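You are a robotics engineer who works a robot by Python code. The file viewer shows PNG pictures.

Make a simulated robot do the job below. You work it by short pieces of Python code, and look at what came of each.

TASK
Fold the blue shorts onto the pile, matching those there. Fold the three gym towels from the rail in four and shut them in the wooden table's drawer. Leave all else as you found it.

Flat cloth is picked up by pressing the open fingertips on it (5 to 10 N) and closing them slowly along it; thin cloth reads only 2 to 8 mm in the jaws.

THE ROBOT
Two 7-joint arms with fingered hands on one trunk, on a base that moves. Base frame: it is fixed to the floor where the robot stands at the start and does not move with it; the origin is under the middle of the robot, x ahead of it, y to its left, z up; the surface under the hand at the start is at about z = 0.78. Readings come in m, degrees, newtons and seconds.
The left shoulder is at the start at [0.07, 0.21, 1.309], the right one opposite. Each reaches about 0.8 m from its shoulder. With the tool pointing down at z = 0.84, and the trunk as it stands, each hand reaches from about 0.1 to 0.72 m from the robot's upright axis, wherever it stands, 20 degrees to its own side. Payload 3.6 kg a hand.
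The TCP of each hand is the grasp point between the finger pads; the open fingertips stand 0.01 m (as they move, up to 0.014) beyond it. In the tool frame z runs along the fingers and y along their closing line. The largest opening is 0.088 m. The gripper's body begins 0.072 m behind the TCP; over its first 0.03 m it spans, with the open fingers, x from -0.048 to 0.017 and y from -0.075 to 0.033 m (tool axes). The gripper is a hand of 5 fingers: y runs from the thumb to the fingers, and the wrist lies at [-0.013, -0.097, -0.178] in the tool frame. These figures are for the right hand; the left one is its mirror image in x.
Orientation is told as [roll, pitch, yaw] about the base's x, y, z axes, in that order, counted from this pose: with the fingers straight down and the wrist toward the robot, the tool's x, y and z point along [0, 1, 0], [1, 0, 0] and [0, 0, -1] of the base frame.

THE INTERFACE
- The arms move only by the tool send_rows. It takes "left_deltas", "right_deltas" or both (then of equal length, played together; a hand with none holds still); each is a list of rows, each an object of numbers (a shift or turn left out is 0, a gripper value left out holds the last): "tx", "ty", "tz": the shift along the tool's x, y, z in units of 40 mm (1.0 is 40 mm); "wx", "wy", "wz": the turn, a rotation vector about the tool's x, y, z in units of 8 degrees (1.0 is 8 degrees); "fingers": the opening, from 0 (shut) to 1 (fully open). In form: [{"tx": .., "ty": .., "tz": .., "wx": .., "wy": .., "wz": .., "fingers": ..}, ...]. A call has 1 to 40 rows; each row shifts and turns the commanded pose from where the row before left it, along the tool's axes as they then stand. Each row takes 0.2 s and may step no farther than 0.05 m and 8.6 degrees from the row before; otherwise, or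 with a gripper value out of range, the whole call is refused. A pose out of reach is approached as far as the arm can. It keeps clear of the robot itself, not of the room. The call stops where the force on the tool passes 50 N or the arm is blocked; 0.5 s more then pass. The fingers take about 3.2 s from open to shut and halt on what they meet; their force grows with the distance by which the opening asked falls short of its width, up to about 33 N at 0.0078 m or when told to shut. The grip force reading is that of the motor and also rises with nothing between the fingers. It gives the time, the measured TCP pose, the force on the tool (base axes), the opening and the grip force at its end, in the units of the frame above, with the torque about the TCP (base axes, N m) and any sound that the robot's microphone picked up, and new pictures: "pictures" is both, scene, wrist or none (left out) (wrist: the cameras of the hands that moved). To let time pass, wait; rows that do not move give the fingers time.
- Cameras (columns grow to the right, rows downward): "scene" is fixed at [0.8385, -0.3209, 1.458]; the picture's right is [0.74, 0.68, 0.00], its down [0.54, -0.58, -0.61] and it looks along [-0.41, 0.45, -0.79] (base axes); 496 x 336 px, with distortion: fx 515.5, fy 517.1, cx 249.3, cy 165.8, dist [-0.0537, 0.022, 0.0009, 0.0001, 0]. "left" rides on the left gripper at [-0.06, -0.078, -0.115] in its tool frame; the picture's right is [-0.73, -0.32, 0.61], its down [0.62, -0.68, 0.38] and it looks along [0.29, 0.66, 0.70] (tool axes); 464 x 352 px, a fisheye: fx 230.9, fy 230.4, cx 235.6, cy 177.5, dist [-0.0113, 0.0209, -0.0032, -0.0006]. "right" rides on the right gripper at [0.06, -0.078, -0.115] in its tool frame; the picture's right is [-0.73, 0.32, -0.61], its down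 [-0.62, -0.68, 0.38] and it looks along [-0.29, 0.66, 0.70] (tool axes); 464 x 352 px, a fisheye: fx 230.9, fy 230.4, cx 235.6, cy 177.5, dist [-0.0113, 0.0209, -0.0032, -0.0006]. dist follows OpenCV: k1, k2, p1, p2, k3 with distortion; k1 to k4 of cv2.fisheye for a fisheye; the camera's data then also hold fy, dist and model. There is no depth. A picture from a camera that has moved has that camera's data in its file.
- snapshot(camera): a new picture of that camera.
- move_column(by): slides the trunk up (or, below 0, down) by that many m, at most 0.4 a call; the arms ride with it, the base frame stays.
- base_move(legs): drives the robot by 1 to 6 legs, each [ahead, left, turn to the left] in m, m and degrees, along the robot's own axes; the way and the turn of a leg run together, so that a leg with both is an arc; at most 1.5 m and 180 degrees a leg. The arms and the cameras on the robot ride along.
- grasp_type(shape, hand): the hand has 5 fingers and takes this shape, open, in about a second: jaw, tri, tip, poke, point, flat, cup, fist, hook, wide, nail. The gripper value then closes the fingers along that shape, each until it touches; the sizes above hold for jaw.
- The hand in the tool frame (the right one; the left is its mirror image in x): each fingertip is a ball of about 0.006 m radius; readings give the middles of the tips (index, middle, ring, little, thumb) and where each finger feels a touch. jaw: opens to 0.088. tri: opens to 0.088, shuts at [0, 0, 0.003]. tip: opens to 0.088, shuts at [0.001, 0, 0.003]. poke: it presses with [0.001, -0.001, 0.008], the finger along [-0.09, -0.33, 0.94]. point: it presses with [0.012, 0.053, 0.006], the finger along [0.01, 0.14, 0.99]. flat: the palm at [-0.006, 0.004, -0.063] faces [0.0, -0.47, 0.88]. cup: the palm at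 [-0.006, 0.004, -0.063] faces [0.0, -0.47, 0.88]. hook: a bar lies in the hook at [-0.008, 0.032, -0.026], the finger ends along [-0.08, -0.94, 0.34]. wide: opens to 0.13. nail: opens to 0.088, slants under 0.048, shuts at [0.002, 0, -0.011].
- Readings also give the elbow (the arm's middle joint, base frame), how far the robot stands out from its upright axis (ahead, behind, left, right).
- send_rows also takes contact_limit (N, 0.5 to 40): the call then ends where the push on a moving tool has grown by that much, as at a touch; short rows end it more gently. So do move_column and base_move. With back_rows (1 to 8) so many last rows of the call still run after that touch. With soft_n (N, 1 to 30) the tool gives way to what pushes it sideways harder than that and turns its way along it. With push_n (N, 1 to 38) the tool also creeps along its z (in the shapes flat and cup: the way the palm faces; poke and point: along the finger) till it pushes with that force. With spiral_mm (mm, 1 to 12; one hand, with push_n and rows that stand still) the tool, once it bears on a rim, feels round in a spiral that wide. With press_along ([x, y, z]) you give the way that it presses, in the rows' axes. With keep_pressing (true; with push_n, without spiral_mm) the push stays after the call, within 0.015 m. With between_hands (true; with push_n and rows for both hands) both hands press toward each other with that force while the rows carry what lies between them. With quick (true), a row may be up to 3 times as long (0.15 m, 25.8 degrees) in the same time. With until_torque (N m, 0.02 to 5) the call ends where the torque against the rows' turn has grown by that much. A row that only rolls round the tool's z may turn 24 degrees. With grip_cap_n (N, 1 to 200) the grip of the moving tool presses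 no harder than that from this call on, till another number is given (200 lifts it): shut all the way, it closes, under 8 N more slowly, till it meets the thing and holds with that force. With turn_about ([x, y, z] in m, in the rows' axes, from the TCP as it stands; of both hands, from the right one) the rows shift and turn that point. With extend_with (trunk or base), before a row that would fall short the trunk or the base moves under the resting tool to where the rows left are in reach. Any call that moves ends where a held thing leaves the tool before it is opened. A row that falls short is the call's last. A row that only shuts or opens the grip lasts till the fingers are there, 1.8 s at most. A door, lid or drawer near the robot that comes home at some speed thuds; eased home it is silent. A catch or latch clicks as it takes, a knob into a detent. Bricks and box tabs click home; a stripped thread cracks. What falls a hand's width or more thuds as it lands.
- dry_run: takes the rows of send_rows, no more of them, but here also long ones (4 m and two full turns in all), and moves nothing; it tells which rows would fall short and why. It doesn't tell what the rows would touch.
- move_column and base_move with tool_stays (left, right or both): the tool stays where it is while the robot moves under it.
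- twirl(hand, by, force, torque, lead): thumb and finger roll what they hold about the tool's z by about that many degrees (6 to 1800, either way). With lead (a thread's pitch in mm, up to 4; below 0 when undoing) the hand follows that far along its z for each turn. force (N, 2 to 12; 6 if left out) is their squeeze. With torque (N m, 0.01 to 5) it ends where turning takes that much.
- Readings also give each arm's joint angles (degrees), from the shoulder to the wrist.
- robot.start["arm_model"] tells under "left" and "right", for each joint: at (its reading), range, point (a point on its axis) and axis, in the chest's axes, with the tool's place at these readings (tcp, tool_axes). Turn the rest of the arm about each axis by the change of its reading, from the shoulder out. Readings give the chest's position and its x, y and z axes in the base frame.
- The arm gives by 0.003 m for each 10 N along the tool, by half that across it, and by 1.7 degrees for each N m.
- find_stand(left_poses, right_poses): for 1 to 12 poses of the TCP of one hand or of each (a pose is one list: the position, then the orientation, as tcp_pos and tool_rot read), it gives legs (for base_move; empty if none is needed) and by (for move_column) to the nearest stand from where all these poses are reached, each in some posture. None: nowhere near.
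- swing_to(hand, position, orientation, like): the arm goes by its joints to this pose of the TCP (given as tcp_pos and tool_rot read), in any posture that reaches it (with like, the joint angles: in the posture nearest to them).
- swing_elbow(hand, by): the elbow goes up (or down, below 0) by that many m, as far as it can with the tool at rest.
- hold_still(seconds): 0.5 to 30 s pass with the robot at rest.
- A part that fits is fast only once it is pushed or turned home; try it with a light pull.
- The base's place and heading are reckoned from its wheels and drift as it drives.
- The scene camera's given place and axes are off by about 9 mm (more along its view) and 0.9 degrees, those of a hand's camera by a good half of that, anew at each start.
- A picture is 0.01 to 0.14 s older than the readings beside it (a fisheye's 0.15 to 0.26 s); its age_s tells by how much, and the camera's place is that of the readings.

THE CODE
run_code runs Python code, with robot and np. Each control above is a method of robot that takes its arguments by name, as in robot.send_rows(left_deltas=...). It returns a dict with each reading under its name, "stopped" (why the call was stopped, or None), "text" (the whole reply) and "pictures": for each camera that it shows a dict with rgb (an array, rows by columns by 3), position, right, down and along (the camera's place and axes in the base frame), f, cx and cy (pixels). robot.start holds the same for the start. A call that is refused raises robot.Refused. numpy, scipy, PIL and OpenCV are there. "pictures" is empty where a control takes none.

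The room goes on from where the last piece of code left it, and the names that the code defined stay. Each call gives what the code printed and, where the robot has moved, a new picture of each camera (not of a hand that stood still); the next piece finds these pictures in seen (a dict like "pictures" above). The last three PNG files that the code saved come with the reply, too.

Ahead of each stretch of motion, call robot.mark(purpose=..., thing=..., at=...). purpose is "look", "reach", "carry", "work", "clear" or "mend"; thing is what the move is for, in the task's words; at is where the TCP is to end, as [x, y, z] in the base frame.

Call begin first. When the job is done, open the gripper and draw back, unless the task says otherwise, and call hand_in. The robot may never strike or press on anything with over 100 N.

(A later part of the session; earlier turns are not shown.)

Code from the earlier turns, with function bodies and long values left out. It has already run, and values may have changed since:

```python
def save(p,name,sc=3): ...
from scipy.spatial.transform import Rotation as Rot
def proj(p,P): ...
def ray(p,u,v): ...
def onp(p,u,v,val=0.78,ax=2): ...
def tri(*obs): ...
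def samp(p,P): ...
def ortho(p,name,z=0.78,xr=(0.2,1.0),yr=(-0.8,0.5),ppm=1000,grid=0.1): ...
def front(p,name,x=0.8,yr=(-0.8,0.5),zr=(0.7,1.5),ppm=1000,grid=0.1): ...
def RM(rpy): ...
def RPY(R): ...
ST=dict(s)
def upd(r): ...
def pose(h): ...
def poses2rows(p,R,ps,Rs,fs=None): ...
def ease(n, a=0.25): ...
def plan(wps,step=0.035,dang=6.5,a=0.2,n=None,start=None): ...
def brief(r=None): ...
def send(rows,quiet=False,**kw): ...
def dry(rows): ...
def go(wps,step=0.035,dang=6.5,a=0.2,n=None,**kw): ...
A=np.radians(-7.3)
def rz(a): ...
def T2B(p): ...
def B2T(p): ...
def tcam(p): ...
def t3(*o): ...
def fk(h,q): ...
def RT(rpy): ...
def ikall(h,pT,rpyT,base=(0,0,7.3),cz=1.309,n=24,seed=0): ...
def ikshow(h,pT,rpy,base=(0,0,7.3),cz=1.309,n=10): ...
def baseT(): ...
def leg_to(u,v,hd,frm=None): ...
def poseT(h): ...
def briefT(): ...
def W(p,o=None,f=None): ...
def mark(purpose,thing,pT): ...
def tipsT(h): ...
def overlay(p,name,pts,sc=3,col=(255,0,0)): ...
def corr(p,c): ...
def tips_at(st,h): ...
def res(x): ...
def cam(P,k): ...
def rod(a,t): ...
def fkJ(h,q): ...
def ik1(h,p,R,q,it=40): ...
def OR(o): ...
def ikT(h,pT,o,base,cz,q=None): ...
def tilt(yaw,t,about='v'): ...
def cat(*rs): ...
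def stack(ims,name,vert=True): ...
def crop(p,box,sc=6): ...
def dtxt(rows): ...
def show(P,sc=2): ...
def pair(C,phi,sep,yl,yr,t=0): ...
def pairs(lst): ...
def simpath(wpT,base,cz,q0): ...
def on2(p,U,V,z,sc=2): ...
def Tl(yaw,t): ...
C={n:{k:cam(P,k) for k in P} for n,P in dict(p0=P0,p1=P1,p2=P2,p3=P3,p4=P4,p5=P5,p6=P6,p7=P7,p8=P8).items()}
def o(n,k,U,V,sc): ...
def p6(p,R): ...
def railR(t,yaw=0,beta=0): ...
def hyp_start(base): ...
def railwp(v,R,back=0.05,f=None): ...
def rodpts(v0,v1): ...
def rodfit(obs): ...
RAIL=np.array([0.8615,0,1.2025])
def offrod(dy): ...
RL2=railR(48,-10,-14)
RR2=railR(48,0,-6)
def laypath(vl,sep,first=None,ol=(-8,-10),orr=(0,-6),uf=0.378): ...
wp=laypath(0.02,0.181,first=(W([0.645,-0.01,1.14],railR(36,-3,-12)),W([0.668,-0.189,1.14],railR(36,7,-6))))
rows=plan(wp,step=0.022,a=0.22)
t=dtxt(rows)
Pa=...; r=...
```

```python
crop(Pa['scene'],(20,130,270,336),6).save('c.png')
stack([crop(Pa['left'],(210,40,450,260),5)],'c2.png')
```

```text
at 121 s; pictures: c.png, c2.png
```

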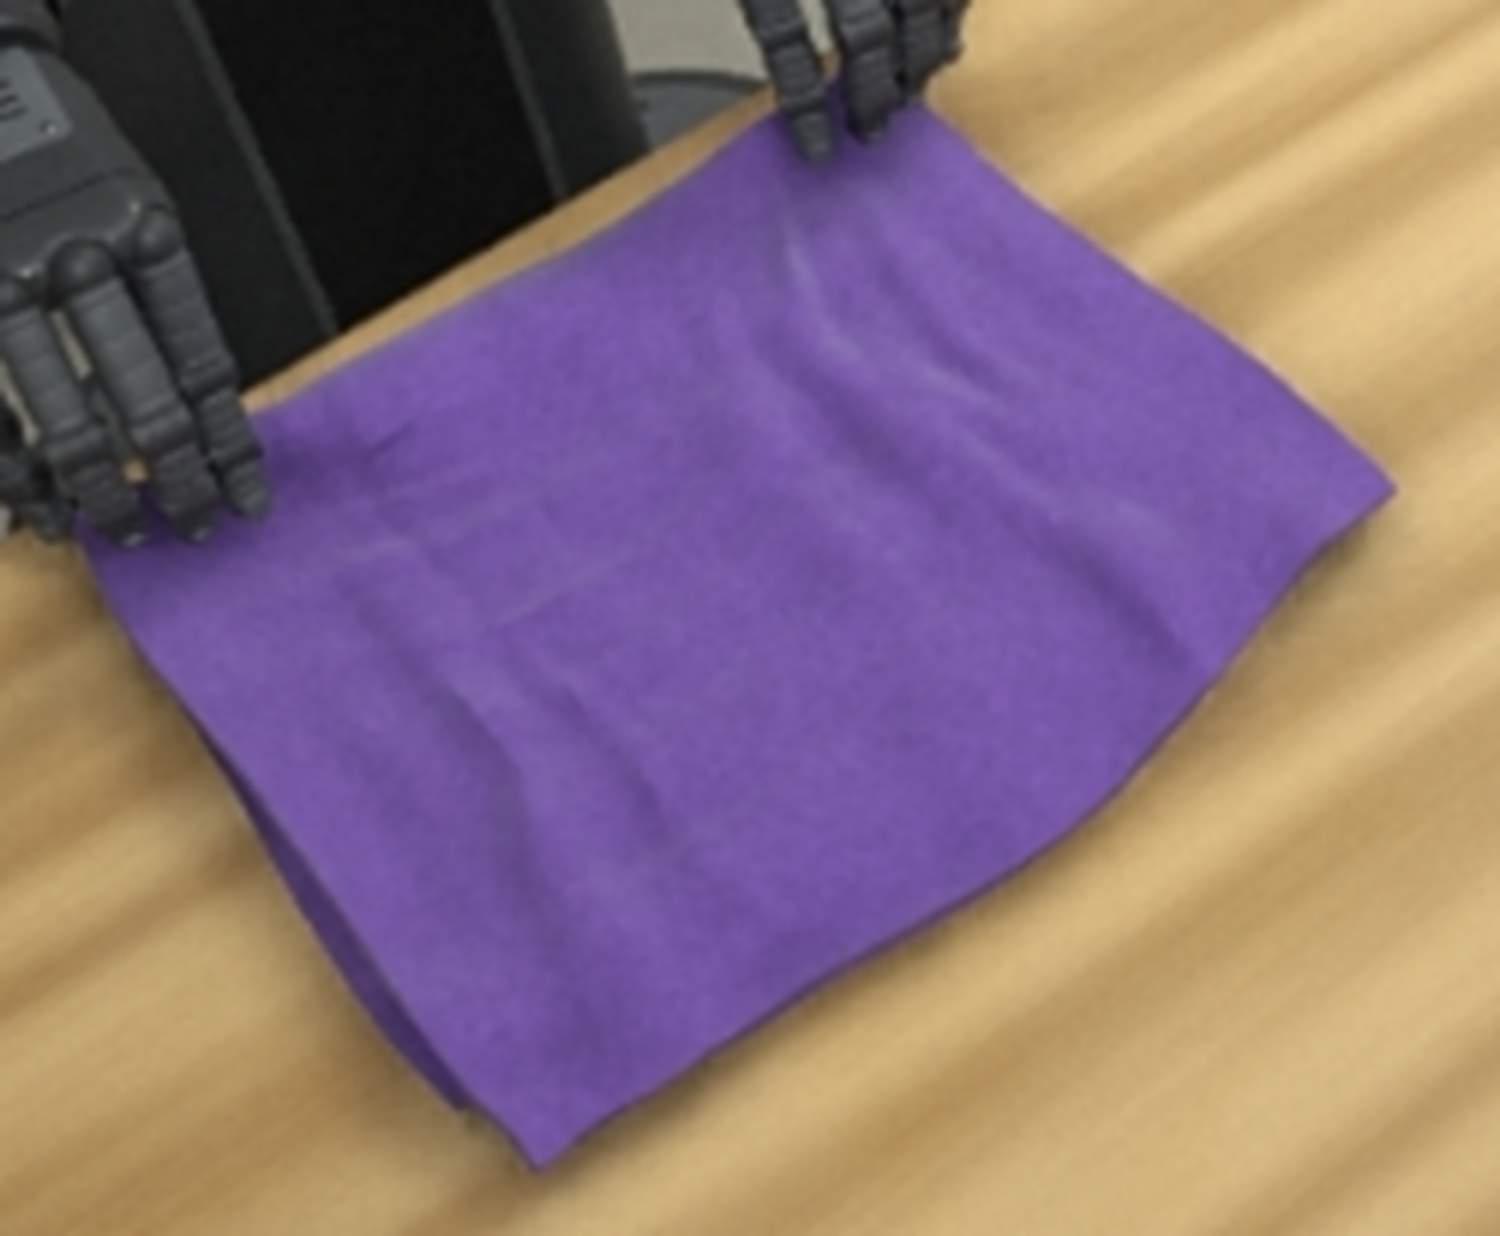

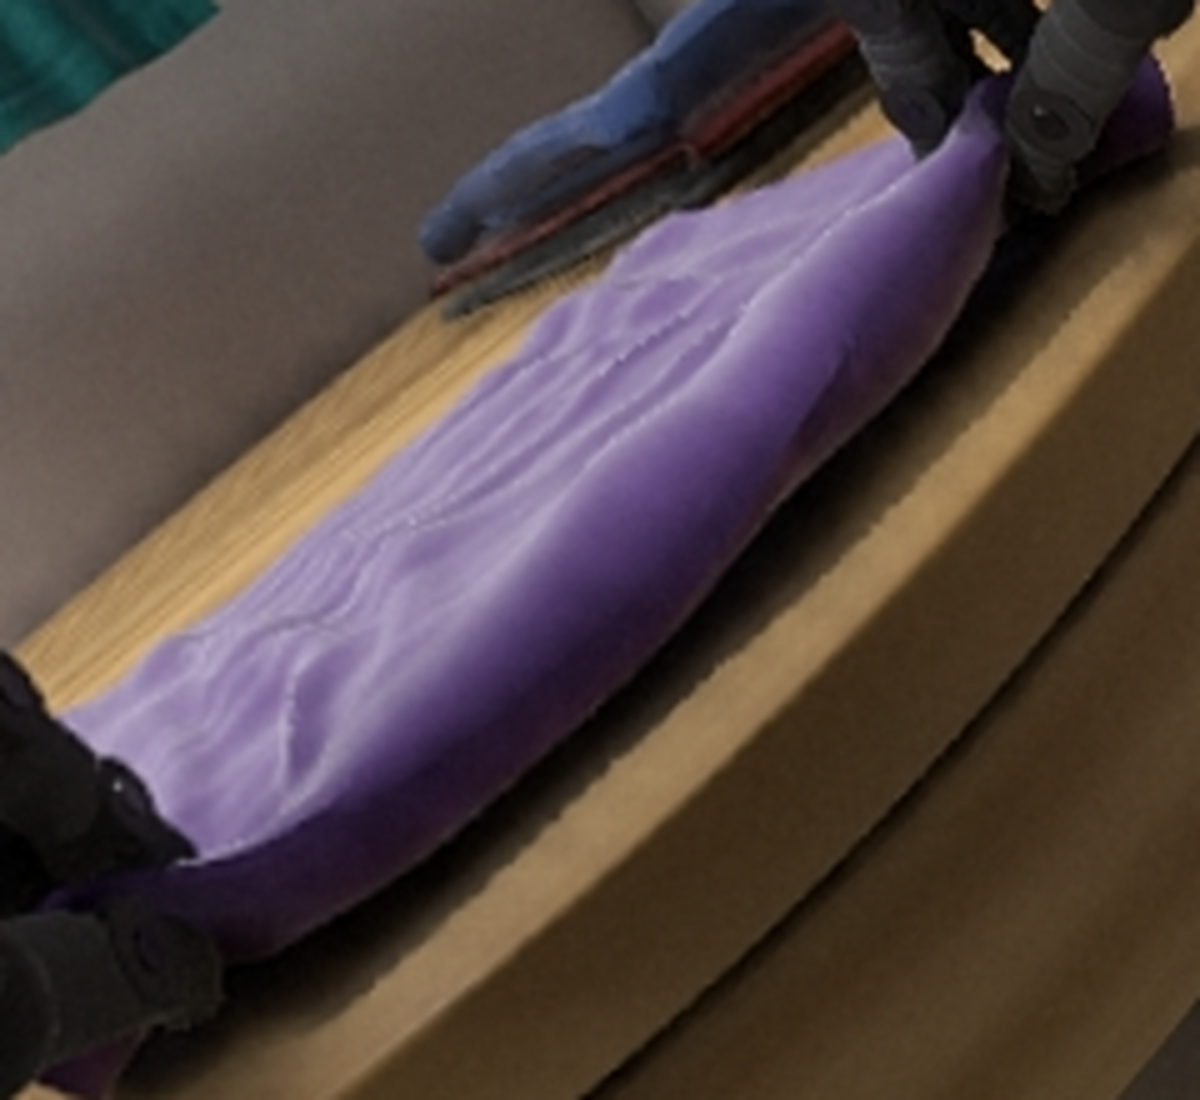

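```python
def release_rows(up=0.90):
    out={}
    for h,k in(('left',1),('right',0.68 if ST['right_shape']=='wide' else 1)):
        p,R=pose(h);p=B2T(p);R=rz(A).T@R
        out[h]=[W(p+[-0.006,0,0.006],None,0.35*k),W(p+[-0.03,0,0.022],None,0.45*k),W([p[0]+0.0,p[1],up-0.03],None,0.62*k),W([p[0]+0.06,p[1],up+0.04],R@Rot.from_euler('x',0,degrees=True).as_matrix(),0.62*k)]
    pre={'left_deltas':[{'fingers':0.28}],'right_deltas':[{'fingers':0.28*(0.68 if ST['right_shape']=='wide' else 1)}]}
    return cat(pre,plan(out,step=0.022,a=0.3))
mark('clear','the purple gym towel',[0.44,-0.16,0.94])
r=send(release_rows(),pictures='both');briefT();Pb=r['pictures']
for b in[(0.085,0.10,0),(0.085,0.06,0),(0.085,0.06,8),(0.07,0.0,0.3)]:
    RL=railR(32,0,0);RR=railR(32,0,8)
    wp={'left':[W([0.66,0.24,1.16],railR(34)),railwp(0.25,RL,0.06),railwp(0.25,RL,0)],'right':[W([0.66,0.03,1.16],railR(34)),railwp(0.072,RR,0.06),railwp(0.072,RR,0)]}
    print(b,dtxt(plan(wp,start=hyp_start(b)))[:230])
ortho(cam(Pb,'scene'),'o.png',z=0.785,xr=(0.28,0.75),yr=(-0.3,0.38),ppm=1500,grid=0.05)
```

```text
t 125.0 stopped: None base [0.0698, -0.0089, -7.0] chest z 1.3072
  left [0.4365, -0.0343, 0.9401] [-3.9, -37.6, -17.5] F [-0.6, 1.8, 0.4] w 0.0531 gf 0.1 J [8.5, 34.4, -74.5, 122.7, -55.5, -65.1, 84.4] el [0.23, 0.334, 1.042]
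  right [0.4139, -0.2162, 0.9399] [-5.9, -37.8, -7.4] F [-0.2, 1.6, 0.6] w 0.0548 gf 0.0 J [-34.4, 17.2, -21.9, 128.6, -61.8, -35.7, 62.1] el [-0.044, -0.287, 1.048]
  | left joints allow a turn about the tool's z of: [220.0, -70.0]
  | right joints allow a turn about the tool's z of: [30.0, -240.0]
  T base [0.07 0.   0.3 ] out [0.41, 0.27, 0.43, 0.36]
  T left [0.4373 0.0214 0.9401] [ -3.9 -37.6 -10.2] elbow [0.186 0.361 1.042]
  T right [ 0.438  -0.1619  0.9399] [ -5.9 -37.8  -0.1] elbow [-0.007 -0.29   1.048]
(0.085, 0.1, 0) every row is in reach
(0.085, 0.06, 0) every row is in reach
(0.085, 0.06, 8) every row is in reach
(0.07, 0.0, 0.3) every row is in reach
at 125 s; pictures: scene, right, left, o.png
```

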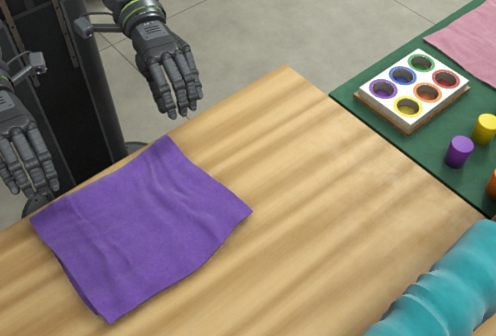

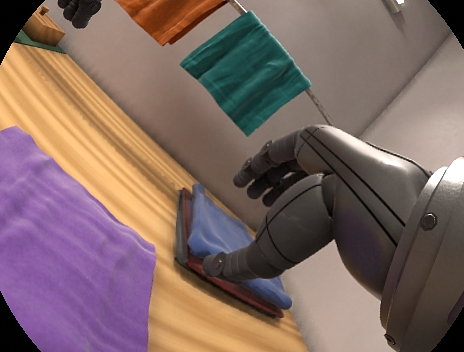

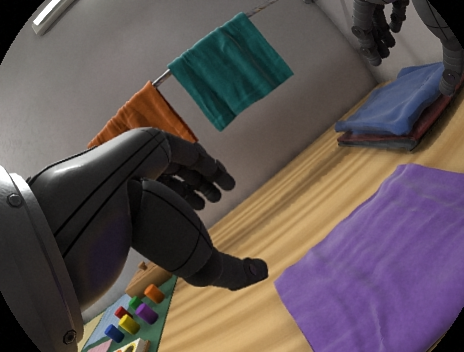

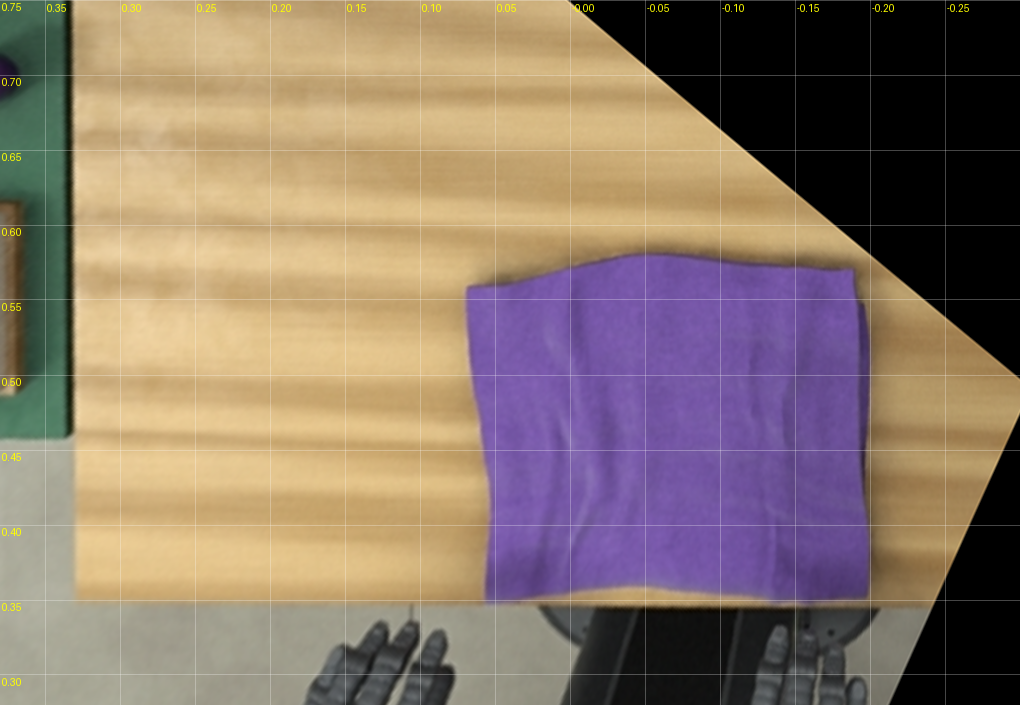

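```python
mark('reach','the orange gym towel',RAIL+[0,0.072,0])
r=upd(robot.base_move(legs=[leg_to(0.085,0.10,0)]));print(r['stopped'])
RL=railR(32,0,0);RR=railR(32,0,6)
wp={'left':[W([0.68,0.22,1.17],railR(34),0.62),railwp(0.25,RL,0.055)],'right':[W([0.68,0.04,1.17],railR(34),0.42),railwp(0.072,RR,0.055)]}
rows=plan(wp,step=0.032);t=dtxt(rows);print(t)
if 'every row' in t:
    r=send(rows,pictures='both');briefT();Pc=r['pictures'];C['pc']={k:cam(Pc,k) for k in Pc}
    a=front(C['pc']['right'],None,x=0.8615,yr=(-0.06,0.34),zr=(1.15,1.26),ppm=3400,grid=0.02);b=front(C['pc']['left'],None,x=0.8615,yr=(-0.06,0.34),zr=(1.15,1.26),ppm=3400,grid=0.02)
    stack([a,b],'f.png');print(C['pc']['right']['position'],C['pc']['left']['position'])
    overlay(C['pc']['right'],'r.png',rodpts(-0.1,0.34),2);overlay(C['pc']['left'],'l.png',rodpts(-0.1,0.34),2)
```

```text
None
every row is in reach
t 131.6 stopped: None base [0.0991, 0.086, -7.6] chest z 1.3072
  left [0.8577, 0.1404, 1.2493] [0.0, -32.2, -7.4] F [-0.5, 1.7, 0.8] w 0.0531 gf 0.0 J [67.1, 21.2, -41.2, 78.6, 15.6, -63.6, 36.6] el [0.482, 0.344, 1.214]
  right [0.8334, -0.0422, 1.2489] [6.0, -32.1, -7.5] F [0.1, 0.2, 0.5] w 0.0551 gf 0.1 J [67.3, 5.3, -39.0, 71.3, 7.3, -63.4, 39.8] el [0.426, -0.177, 1.21]
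  | left joints allow a turn about the tool's z of: [80.0, -70.0]
  | right joints allow a turn about the tool's z of: [50.0, -80.0]
  T base [ 0.087  0.098 -0.3  ] out [0.79, 0.27, 0.38, 0.29]
  T left [0.8329 0.2482 1.2493] [  0.  -32.2  -0.1] elbow [0.434 0.402 1.214]
  T right [0.832  0.064  1.2489] [  6.  -32.1  -0.2] elbow [ 0.445 -0.121  1.21 ]
[0.70118598 0.11180084 1.30890935] [0.71020006 0.18802618 1.30298443]
at 132 s; pictures: scene, right, left, f.png, r.png, l.png
```

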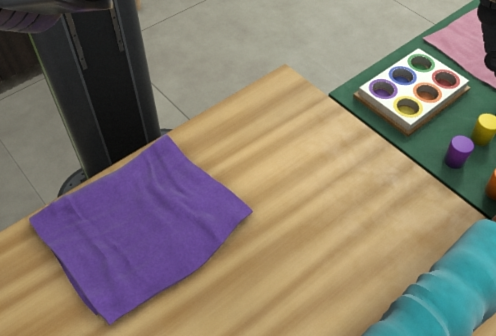

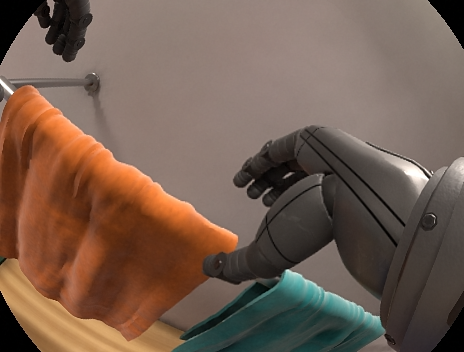

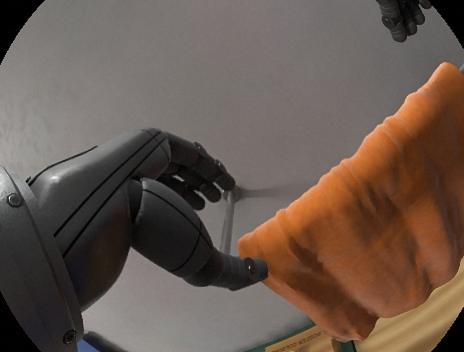

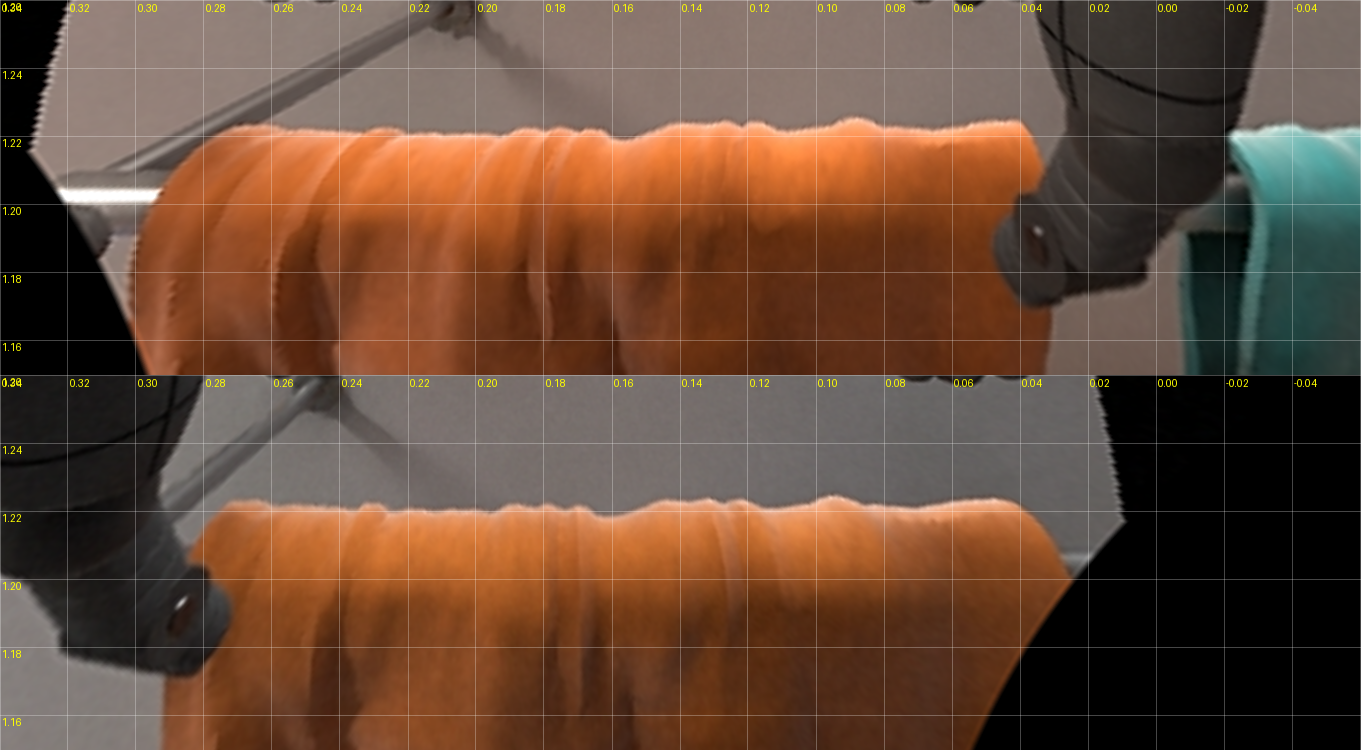

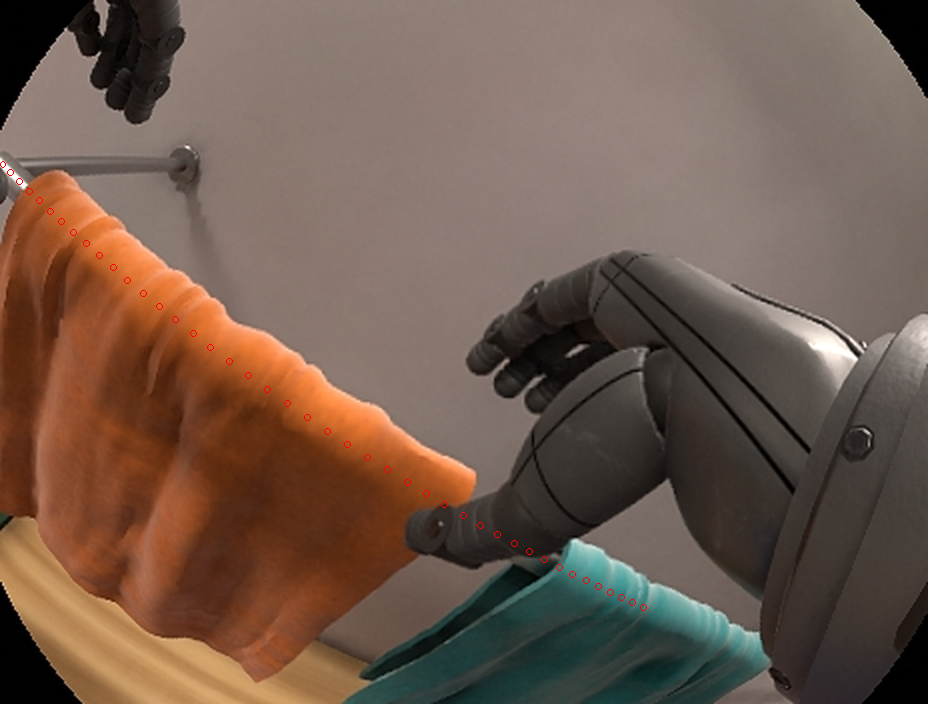

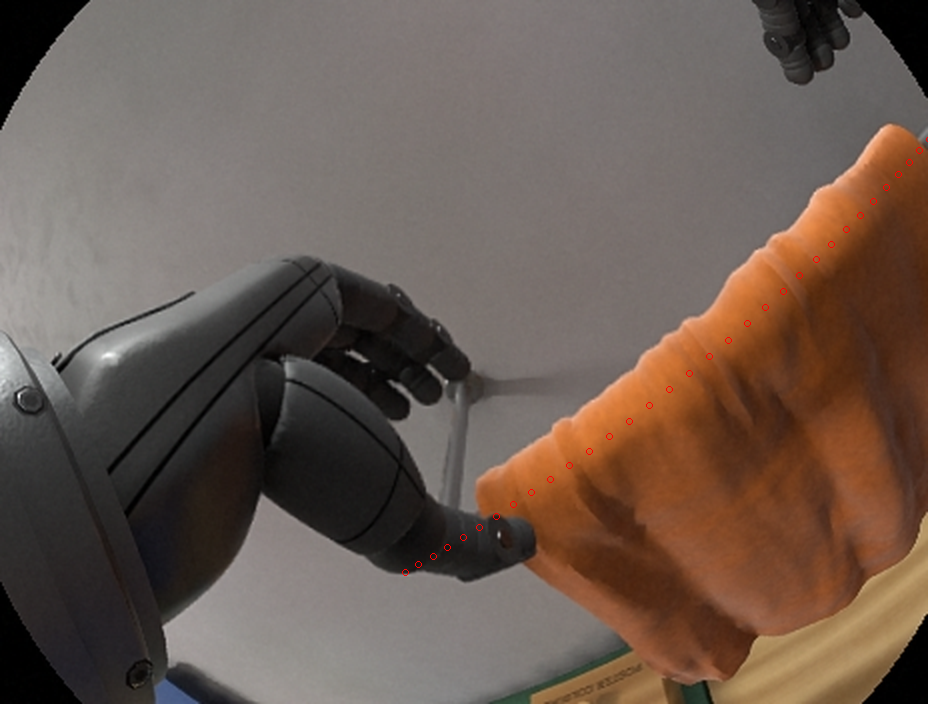

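```python
RAIL=np.array([0.860,0,1.2005])
def railpinch(name,vl,vr,RL,RR):
    mark('reach',name,RAIL+[0,vr,0])
    rows=plan({'left':[railwp(vl,RL,0.001)],'right':[railwp(vr,RR,0.001)]},step=0.012)
    r=send(rows,contact_limit=6,quiet=True);print(r['stopped'])
    if r['stopped']: briefT();return r
    r=send({'left_deltas':[{'fingers':0}]*2,'right_deltas':[{'fingers':0}]*2},grip_cap_n=6,quiet=True)
    dy={}
    for h in('left','right'):
        T=np.array(ST[h+'_fingertips']);dy[h]=(T[:2,1].mean()+T[4,1])/2;print(h,'gap',T[:2,1].mean()-T[4,1],'centre',dy[h],ST[h+'_contact_force'],ST[h+'_width'])
    mark('work',name,RAIL+[0,vr,0]-0.03*RR[:,2])
    r=send({h+'_deltas':offrod(float(np.clip(dy[h],-0.004,0.004))*0.7) for h in dy},pictures='both');briefT()
    print(ST['left_width'],ST['right_width'])
    stack([crop(r['pictures']['left'],(130,110,370,330),3),crop(r['pictures']['right'],(100,110,340,330),3)],'c.png',False)
    return r
r=railpinch('the orange gym towel',0.25,0.07,RL,RR)
```

```text
None
left gap 0.03075 centre -0.0005250000000000003 [2.7, 1.2, 4.7] 0.0122
right gap 0.03055 centre -0.0013249999999999998 [6.9, -0.5, 4.9] 0.0102
t 140.5 stopped: None base [0.0991, 0.086, -7.6] chest z 1.3072
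  left [0.8671, 0.1403, 1.2274] [0.0, -31.6, -7.4] F [0.4, 1.5, 0.1] w 0.0063 gf 5.6 J [65.7, 20.2, -40.9, 75.5, 14.7, -60.6, 36.0] el [0.481, 0.339, 1.206]
  right [0.8447, -0.0413, 1.2258] [6.0, -32.0, -7.0] F [-0.2, 1.2, 0.0] w 0.0083 gf 6.1 J [66.0, 4.3, -38.9, 67.5, 6.3, -58.9, 39.4] el [0.425, -0.171, 1.203]
  | left joints allow a turn about the tool's z of: [80.0, -40.0]
  | right joints allow a turn about the tool's z of: [60.0, -70.0]
  T base [ 0.087  0.098 -0.3  ] out [0.78, 0.27, 0.38, 0.29]
  T left [0.8422 0.2493 1.2274] [  0.  -31.6  -0.1] elbow [0.434 0.397 1.206]
  T right [0.8431 0.0664 1.2258] [  6.  -32.    0.3] elbow [ 0.443 -0.116  1.203]
0.0063 0.0083
at 141 s; pictures: scene, right, left, c.png
```

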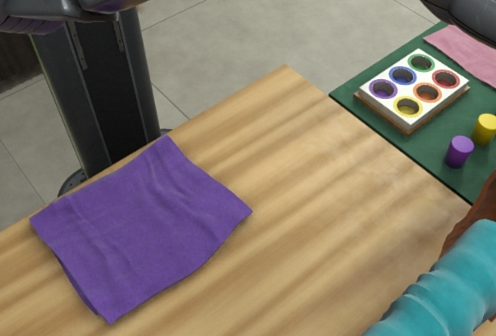

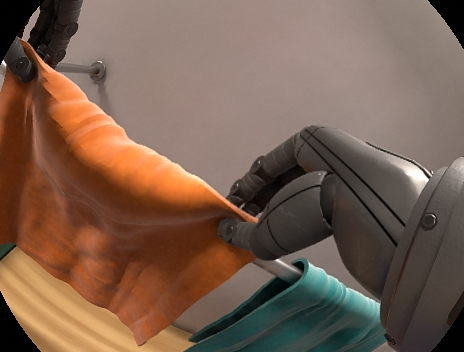

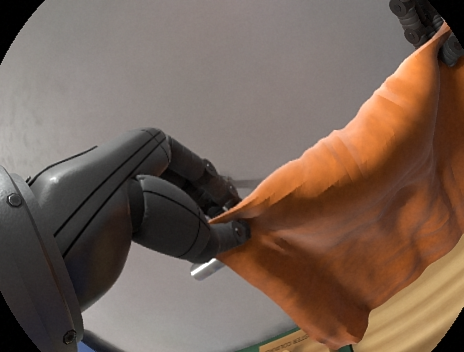

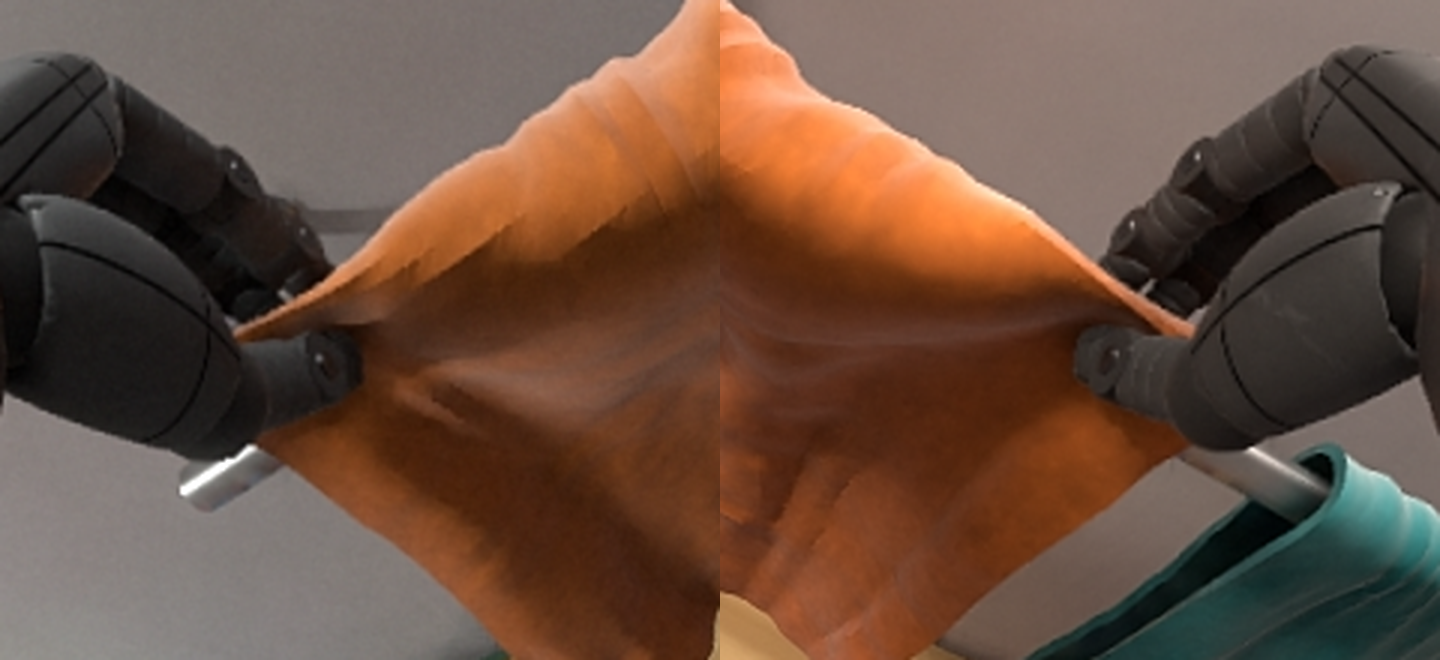

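```python
def offrail(vl,sep,ol=(0,0),orr=(0,6)):
    pts=[(0.79,1.27,36),(0.665,1.265,42)]
    return {'left':[W([u,vl,z],railR(t,*ol),0) for u,z,t in pts],'right':[W([u,vl-sep,z],railR(t,*orr),0) for u,z,t in pts]}
sep=0.185
a=offrail(0.25,sep);b=laypath(0.292,sep,first=(W([0.64,0.275,1.15],railR(36)),W([0.64,0.275-sep,1.15],railR(36,0,6))),ol=(0,0),orr=(3,8),uf=0.38)
wp={h:a[h]+b[h] for h in a}
rows=plan(wp,step=0.026,a=0.16);print(len(rows['left_deltas']));t=dtxt(plan(wp,step=0.04,a=0.1));print(t)
if 'every row' in t:
    mark('carry','the orange gym towel',[0.38,0.107,0.799])
    # two calls: the join falls where the towel hangs free and can settle
    w1={h:wp[h][:4] for h in wp};w2={h:wp[h][4:] for h in wp}
    r=send(plan(w1,step=0.024,a=0.22),grip_cap_n=25,quiet=True);print(r['stopped'],ST['left_width'],ST['right_width'])
    if not r['stopped']:
        r=send(plan(w2,step=0.021,a=0.25),pictures='both');briefT();Pd=r['pictures'];save(Pd['right'],'r.png',2);save(Pd['left'],'l.png',2)
        ortho(cam(Pd,'scene'),'o.png',z=0.785,xr=(0.28,0.75),yr=(-0.3,0.38),ppm=1700,grid=0.05)
```

```text
35
every row is in reach
None 0.002 0.0003
t 151.2 stopped: None base [0.0991, 0.086, -7.6] chest z 1.3071
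  left [0.4142, 0.2409, 0.799] [0.3, -37.4, -7.5] F [-0.3, 2.4, 1.2] w 0.002 gf 25.3 J [-8.8, 46.1, -71.2, 100.5, -80.3, -68.0, 122.7] el [0.195, 0.492, 1.076]
  right [0.3905, 0.0578, 0.7994] [5.9, -37.8, -3.7] F [-0.5, 0.5, 1.0] w 0.0003 gf 25.3 J [1.3, 21.4, -84.0, 89.9, -77.3, -70.3, 112.4] el [0.136, -0.214, 1.011]
  | left joints allow a turn about the tool's z of: [230.0, -130.0]
  | right joints allow a turn about the tool's z of: [80.0, -240.0]
  T base [ 0.087  0.098 -0.3  ] out [0.32, 0.27, 0.49, 0.36]
  T left [0.3802 0.2916 0.799 ] [  0.3 -37.4  -0.2] elbow [0.131 0.513 1.076]
  T right [0.38   0.107  0.7994] [  5.9 -37.8   3.6] elbow [ 0.162 -0.195  1.011]
at 151 s; pictures: scene, right, left, r.png, l.png, o.png
```

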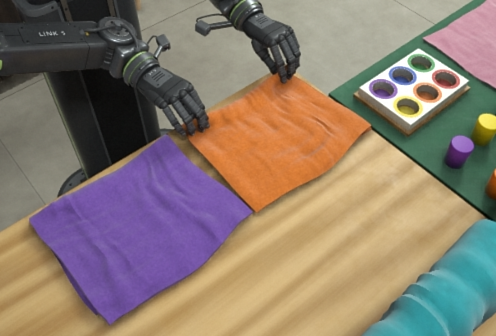

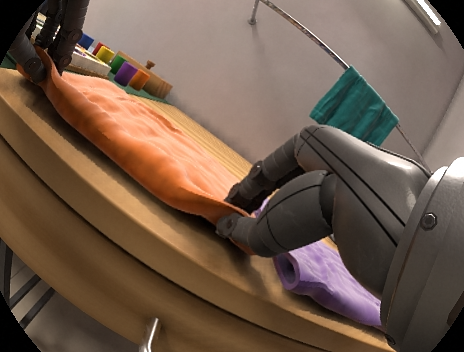

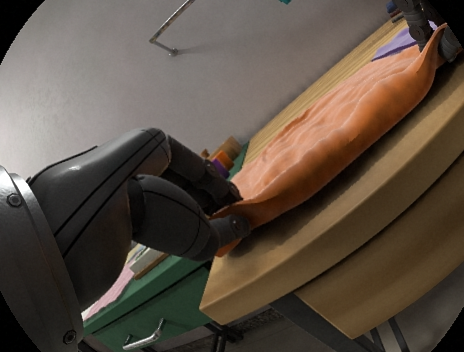

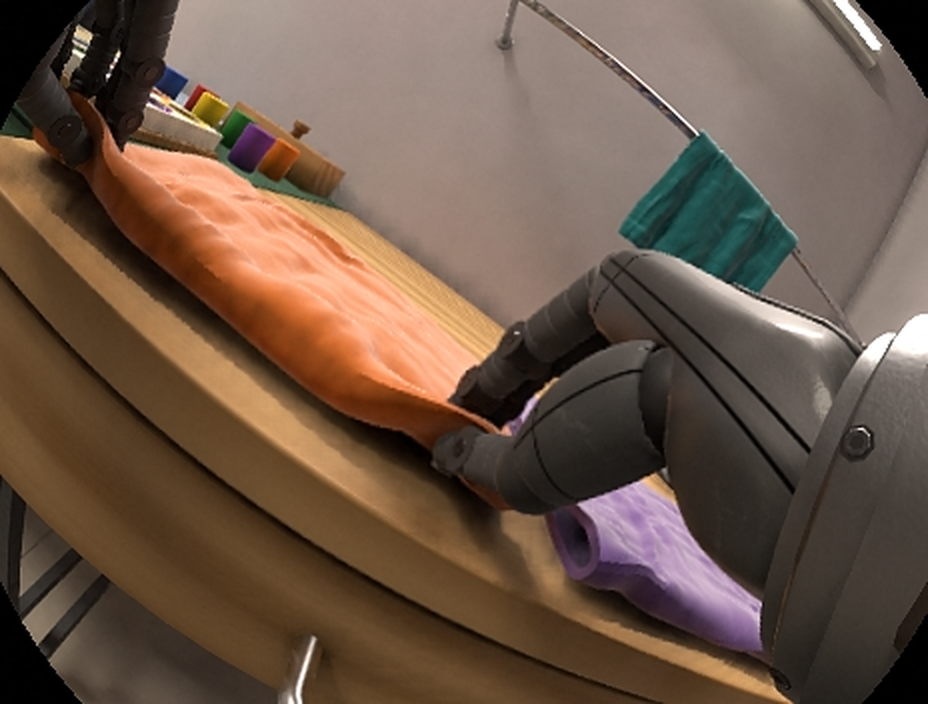

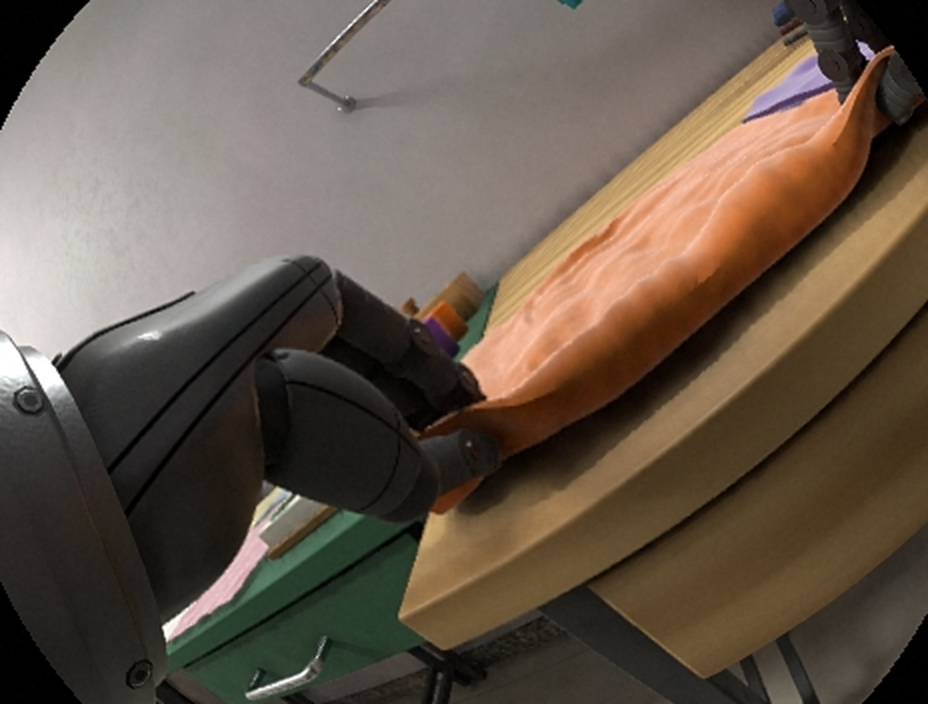

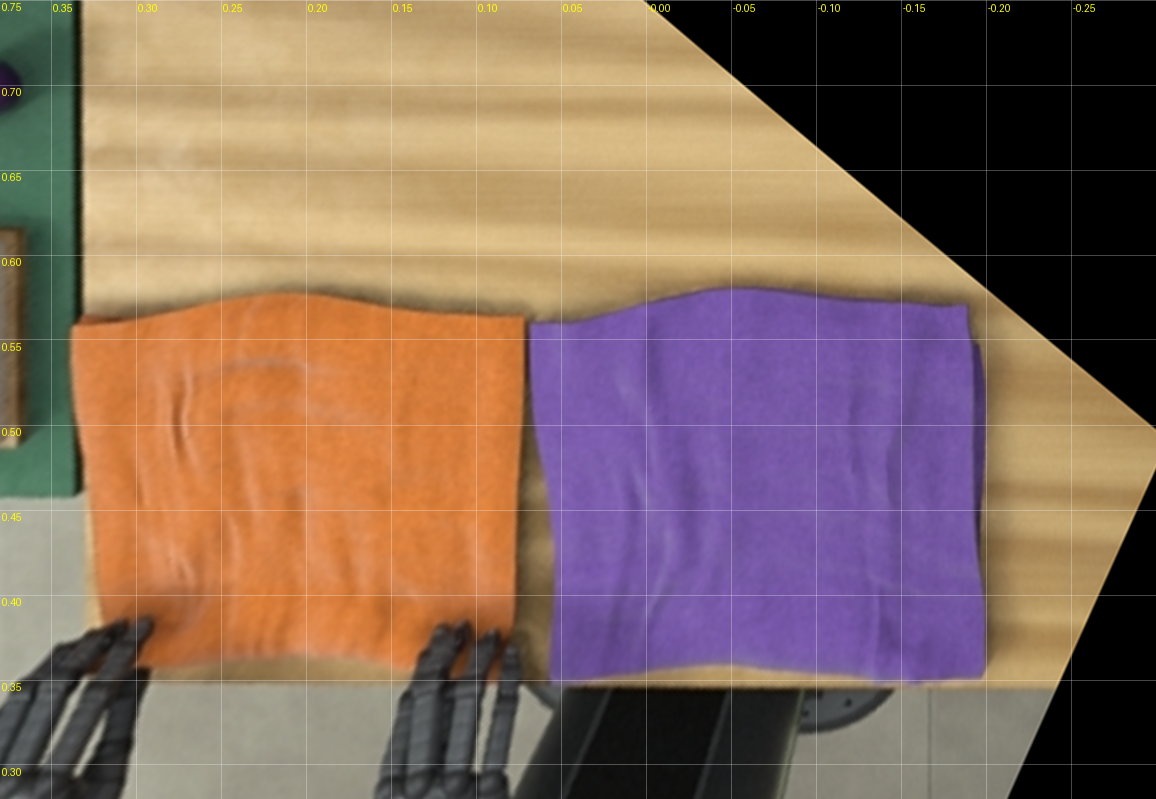

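```python
def release_rows(end=None):
    out={}
    for h,k in(('left',1),('right',0.68 if ST['right_shape']=='wide' else 1)):
        p,R=pose(h);p=B2T(p)
        out[h]=[W(p+[-0.006,0,0.006],None,0.35*k),W(p+[-0.03,0,0.022],None,0.45*k),W(p+[-0.02,0,0.07],None,0.55*k)]
    pre={'left_deltas':[{'fingers':0.28}],'right_deltas':[{'fingers':0.28*(0.68 if ST['right_shape']=='wide' else 1)}]}
    return cat(pre,plan(out,step=0.018,a=0.3))
mark('clear','the orange gym towel',[0.36,0.107,0.87])
r=send(release_rows(),pictures='both');briefT();Pe=r['pictures']
for n,P in dict(pa=Pa,pd=Pd,pe=Pe).items(): C[n]={k:cam(P,k) for k in P}
save(Pe['right'],'r.png',3);save(Pe['left'],'l.png',3)
print('right post',tri(o('pa','left',712,582,2),o('p4','right',62,436,2)))
print('left post',tri(o('pd','right',314,638,2),o('p4','left',913,537,2)))
for z in(0.718,):
    stack([ortho(C['p5']['left'],None,z=z,xr=(0.25,0.37),yr=(-0.08,0.18),ppm=3000,grid=0.02),ortho(C['pa']['left'],None,z=z,xr=(0.25,0.37),yr=(-0.08,0.18),ppm=3000,grid=0.02),ortho(C['p0']['left'],None,z=z,xr=(0.25,0.37),yr=(-0.08,0.18),ppm=3000,grid=0.02)],'o.png')
```

```text
t 153.9 stopped: None base [0.0991, 0.086, -7.6] chest z 1.3075
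  left [0.3933, 0.2436, 0.8691] [0.3, -37.9, -7.5] F [-0.6, 2.6, 0.5] w 0.0479 gf 0.2 J [-21.4, 51.9, -60.7, 118.0, -81.5, -67.1, 112.8] el [0.161, 0.521, 1.107]
  right [0.3699, 0.0606, 0.8695] [5.9, -37.8, -3.7] F [-0.4, 0.9, 0.5] w 0.0498 gf 0.0 J [-8.1, 25.0, -76.6, 107.9, -79.4, -68.0, 97.8] el [0.09, -0.227, 1.02]
  | left joints allow a turn about the tool's z of: [90.0, -110.0]
  | right joints allow a turn about the tool's z of: [60.0, -240.0]
  T base [ 0.087  0.098 -0.3  ] out [0.31, 0.27, 0.51, 0.38]
  T left [0.3592 0.2916 0.8691] [  0.3 -37.9  -0.2] elbow [0.093 0.537 1.107]
  T right [0.3592 0.1071 0.8695] [  5.9 -37.8   3.6] elbow [ 0.118 -0.214  1.02 ]
right post (array([ 0.3448, -0.0115,  0.7187]), [0.0002, 0.0002])
left post (array([0.3457, 0.1113, 0.7187]), [0.0003, 0.0003])
at 154 s; pictures: scene, right, left, r.png, l.png, o.png
```

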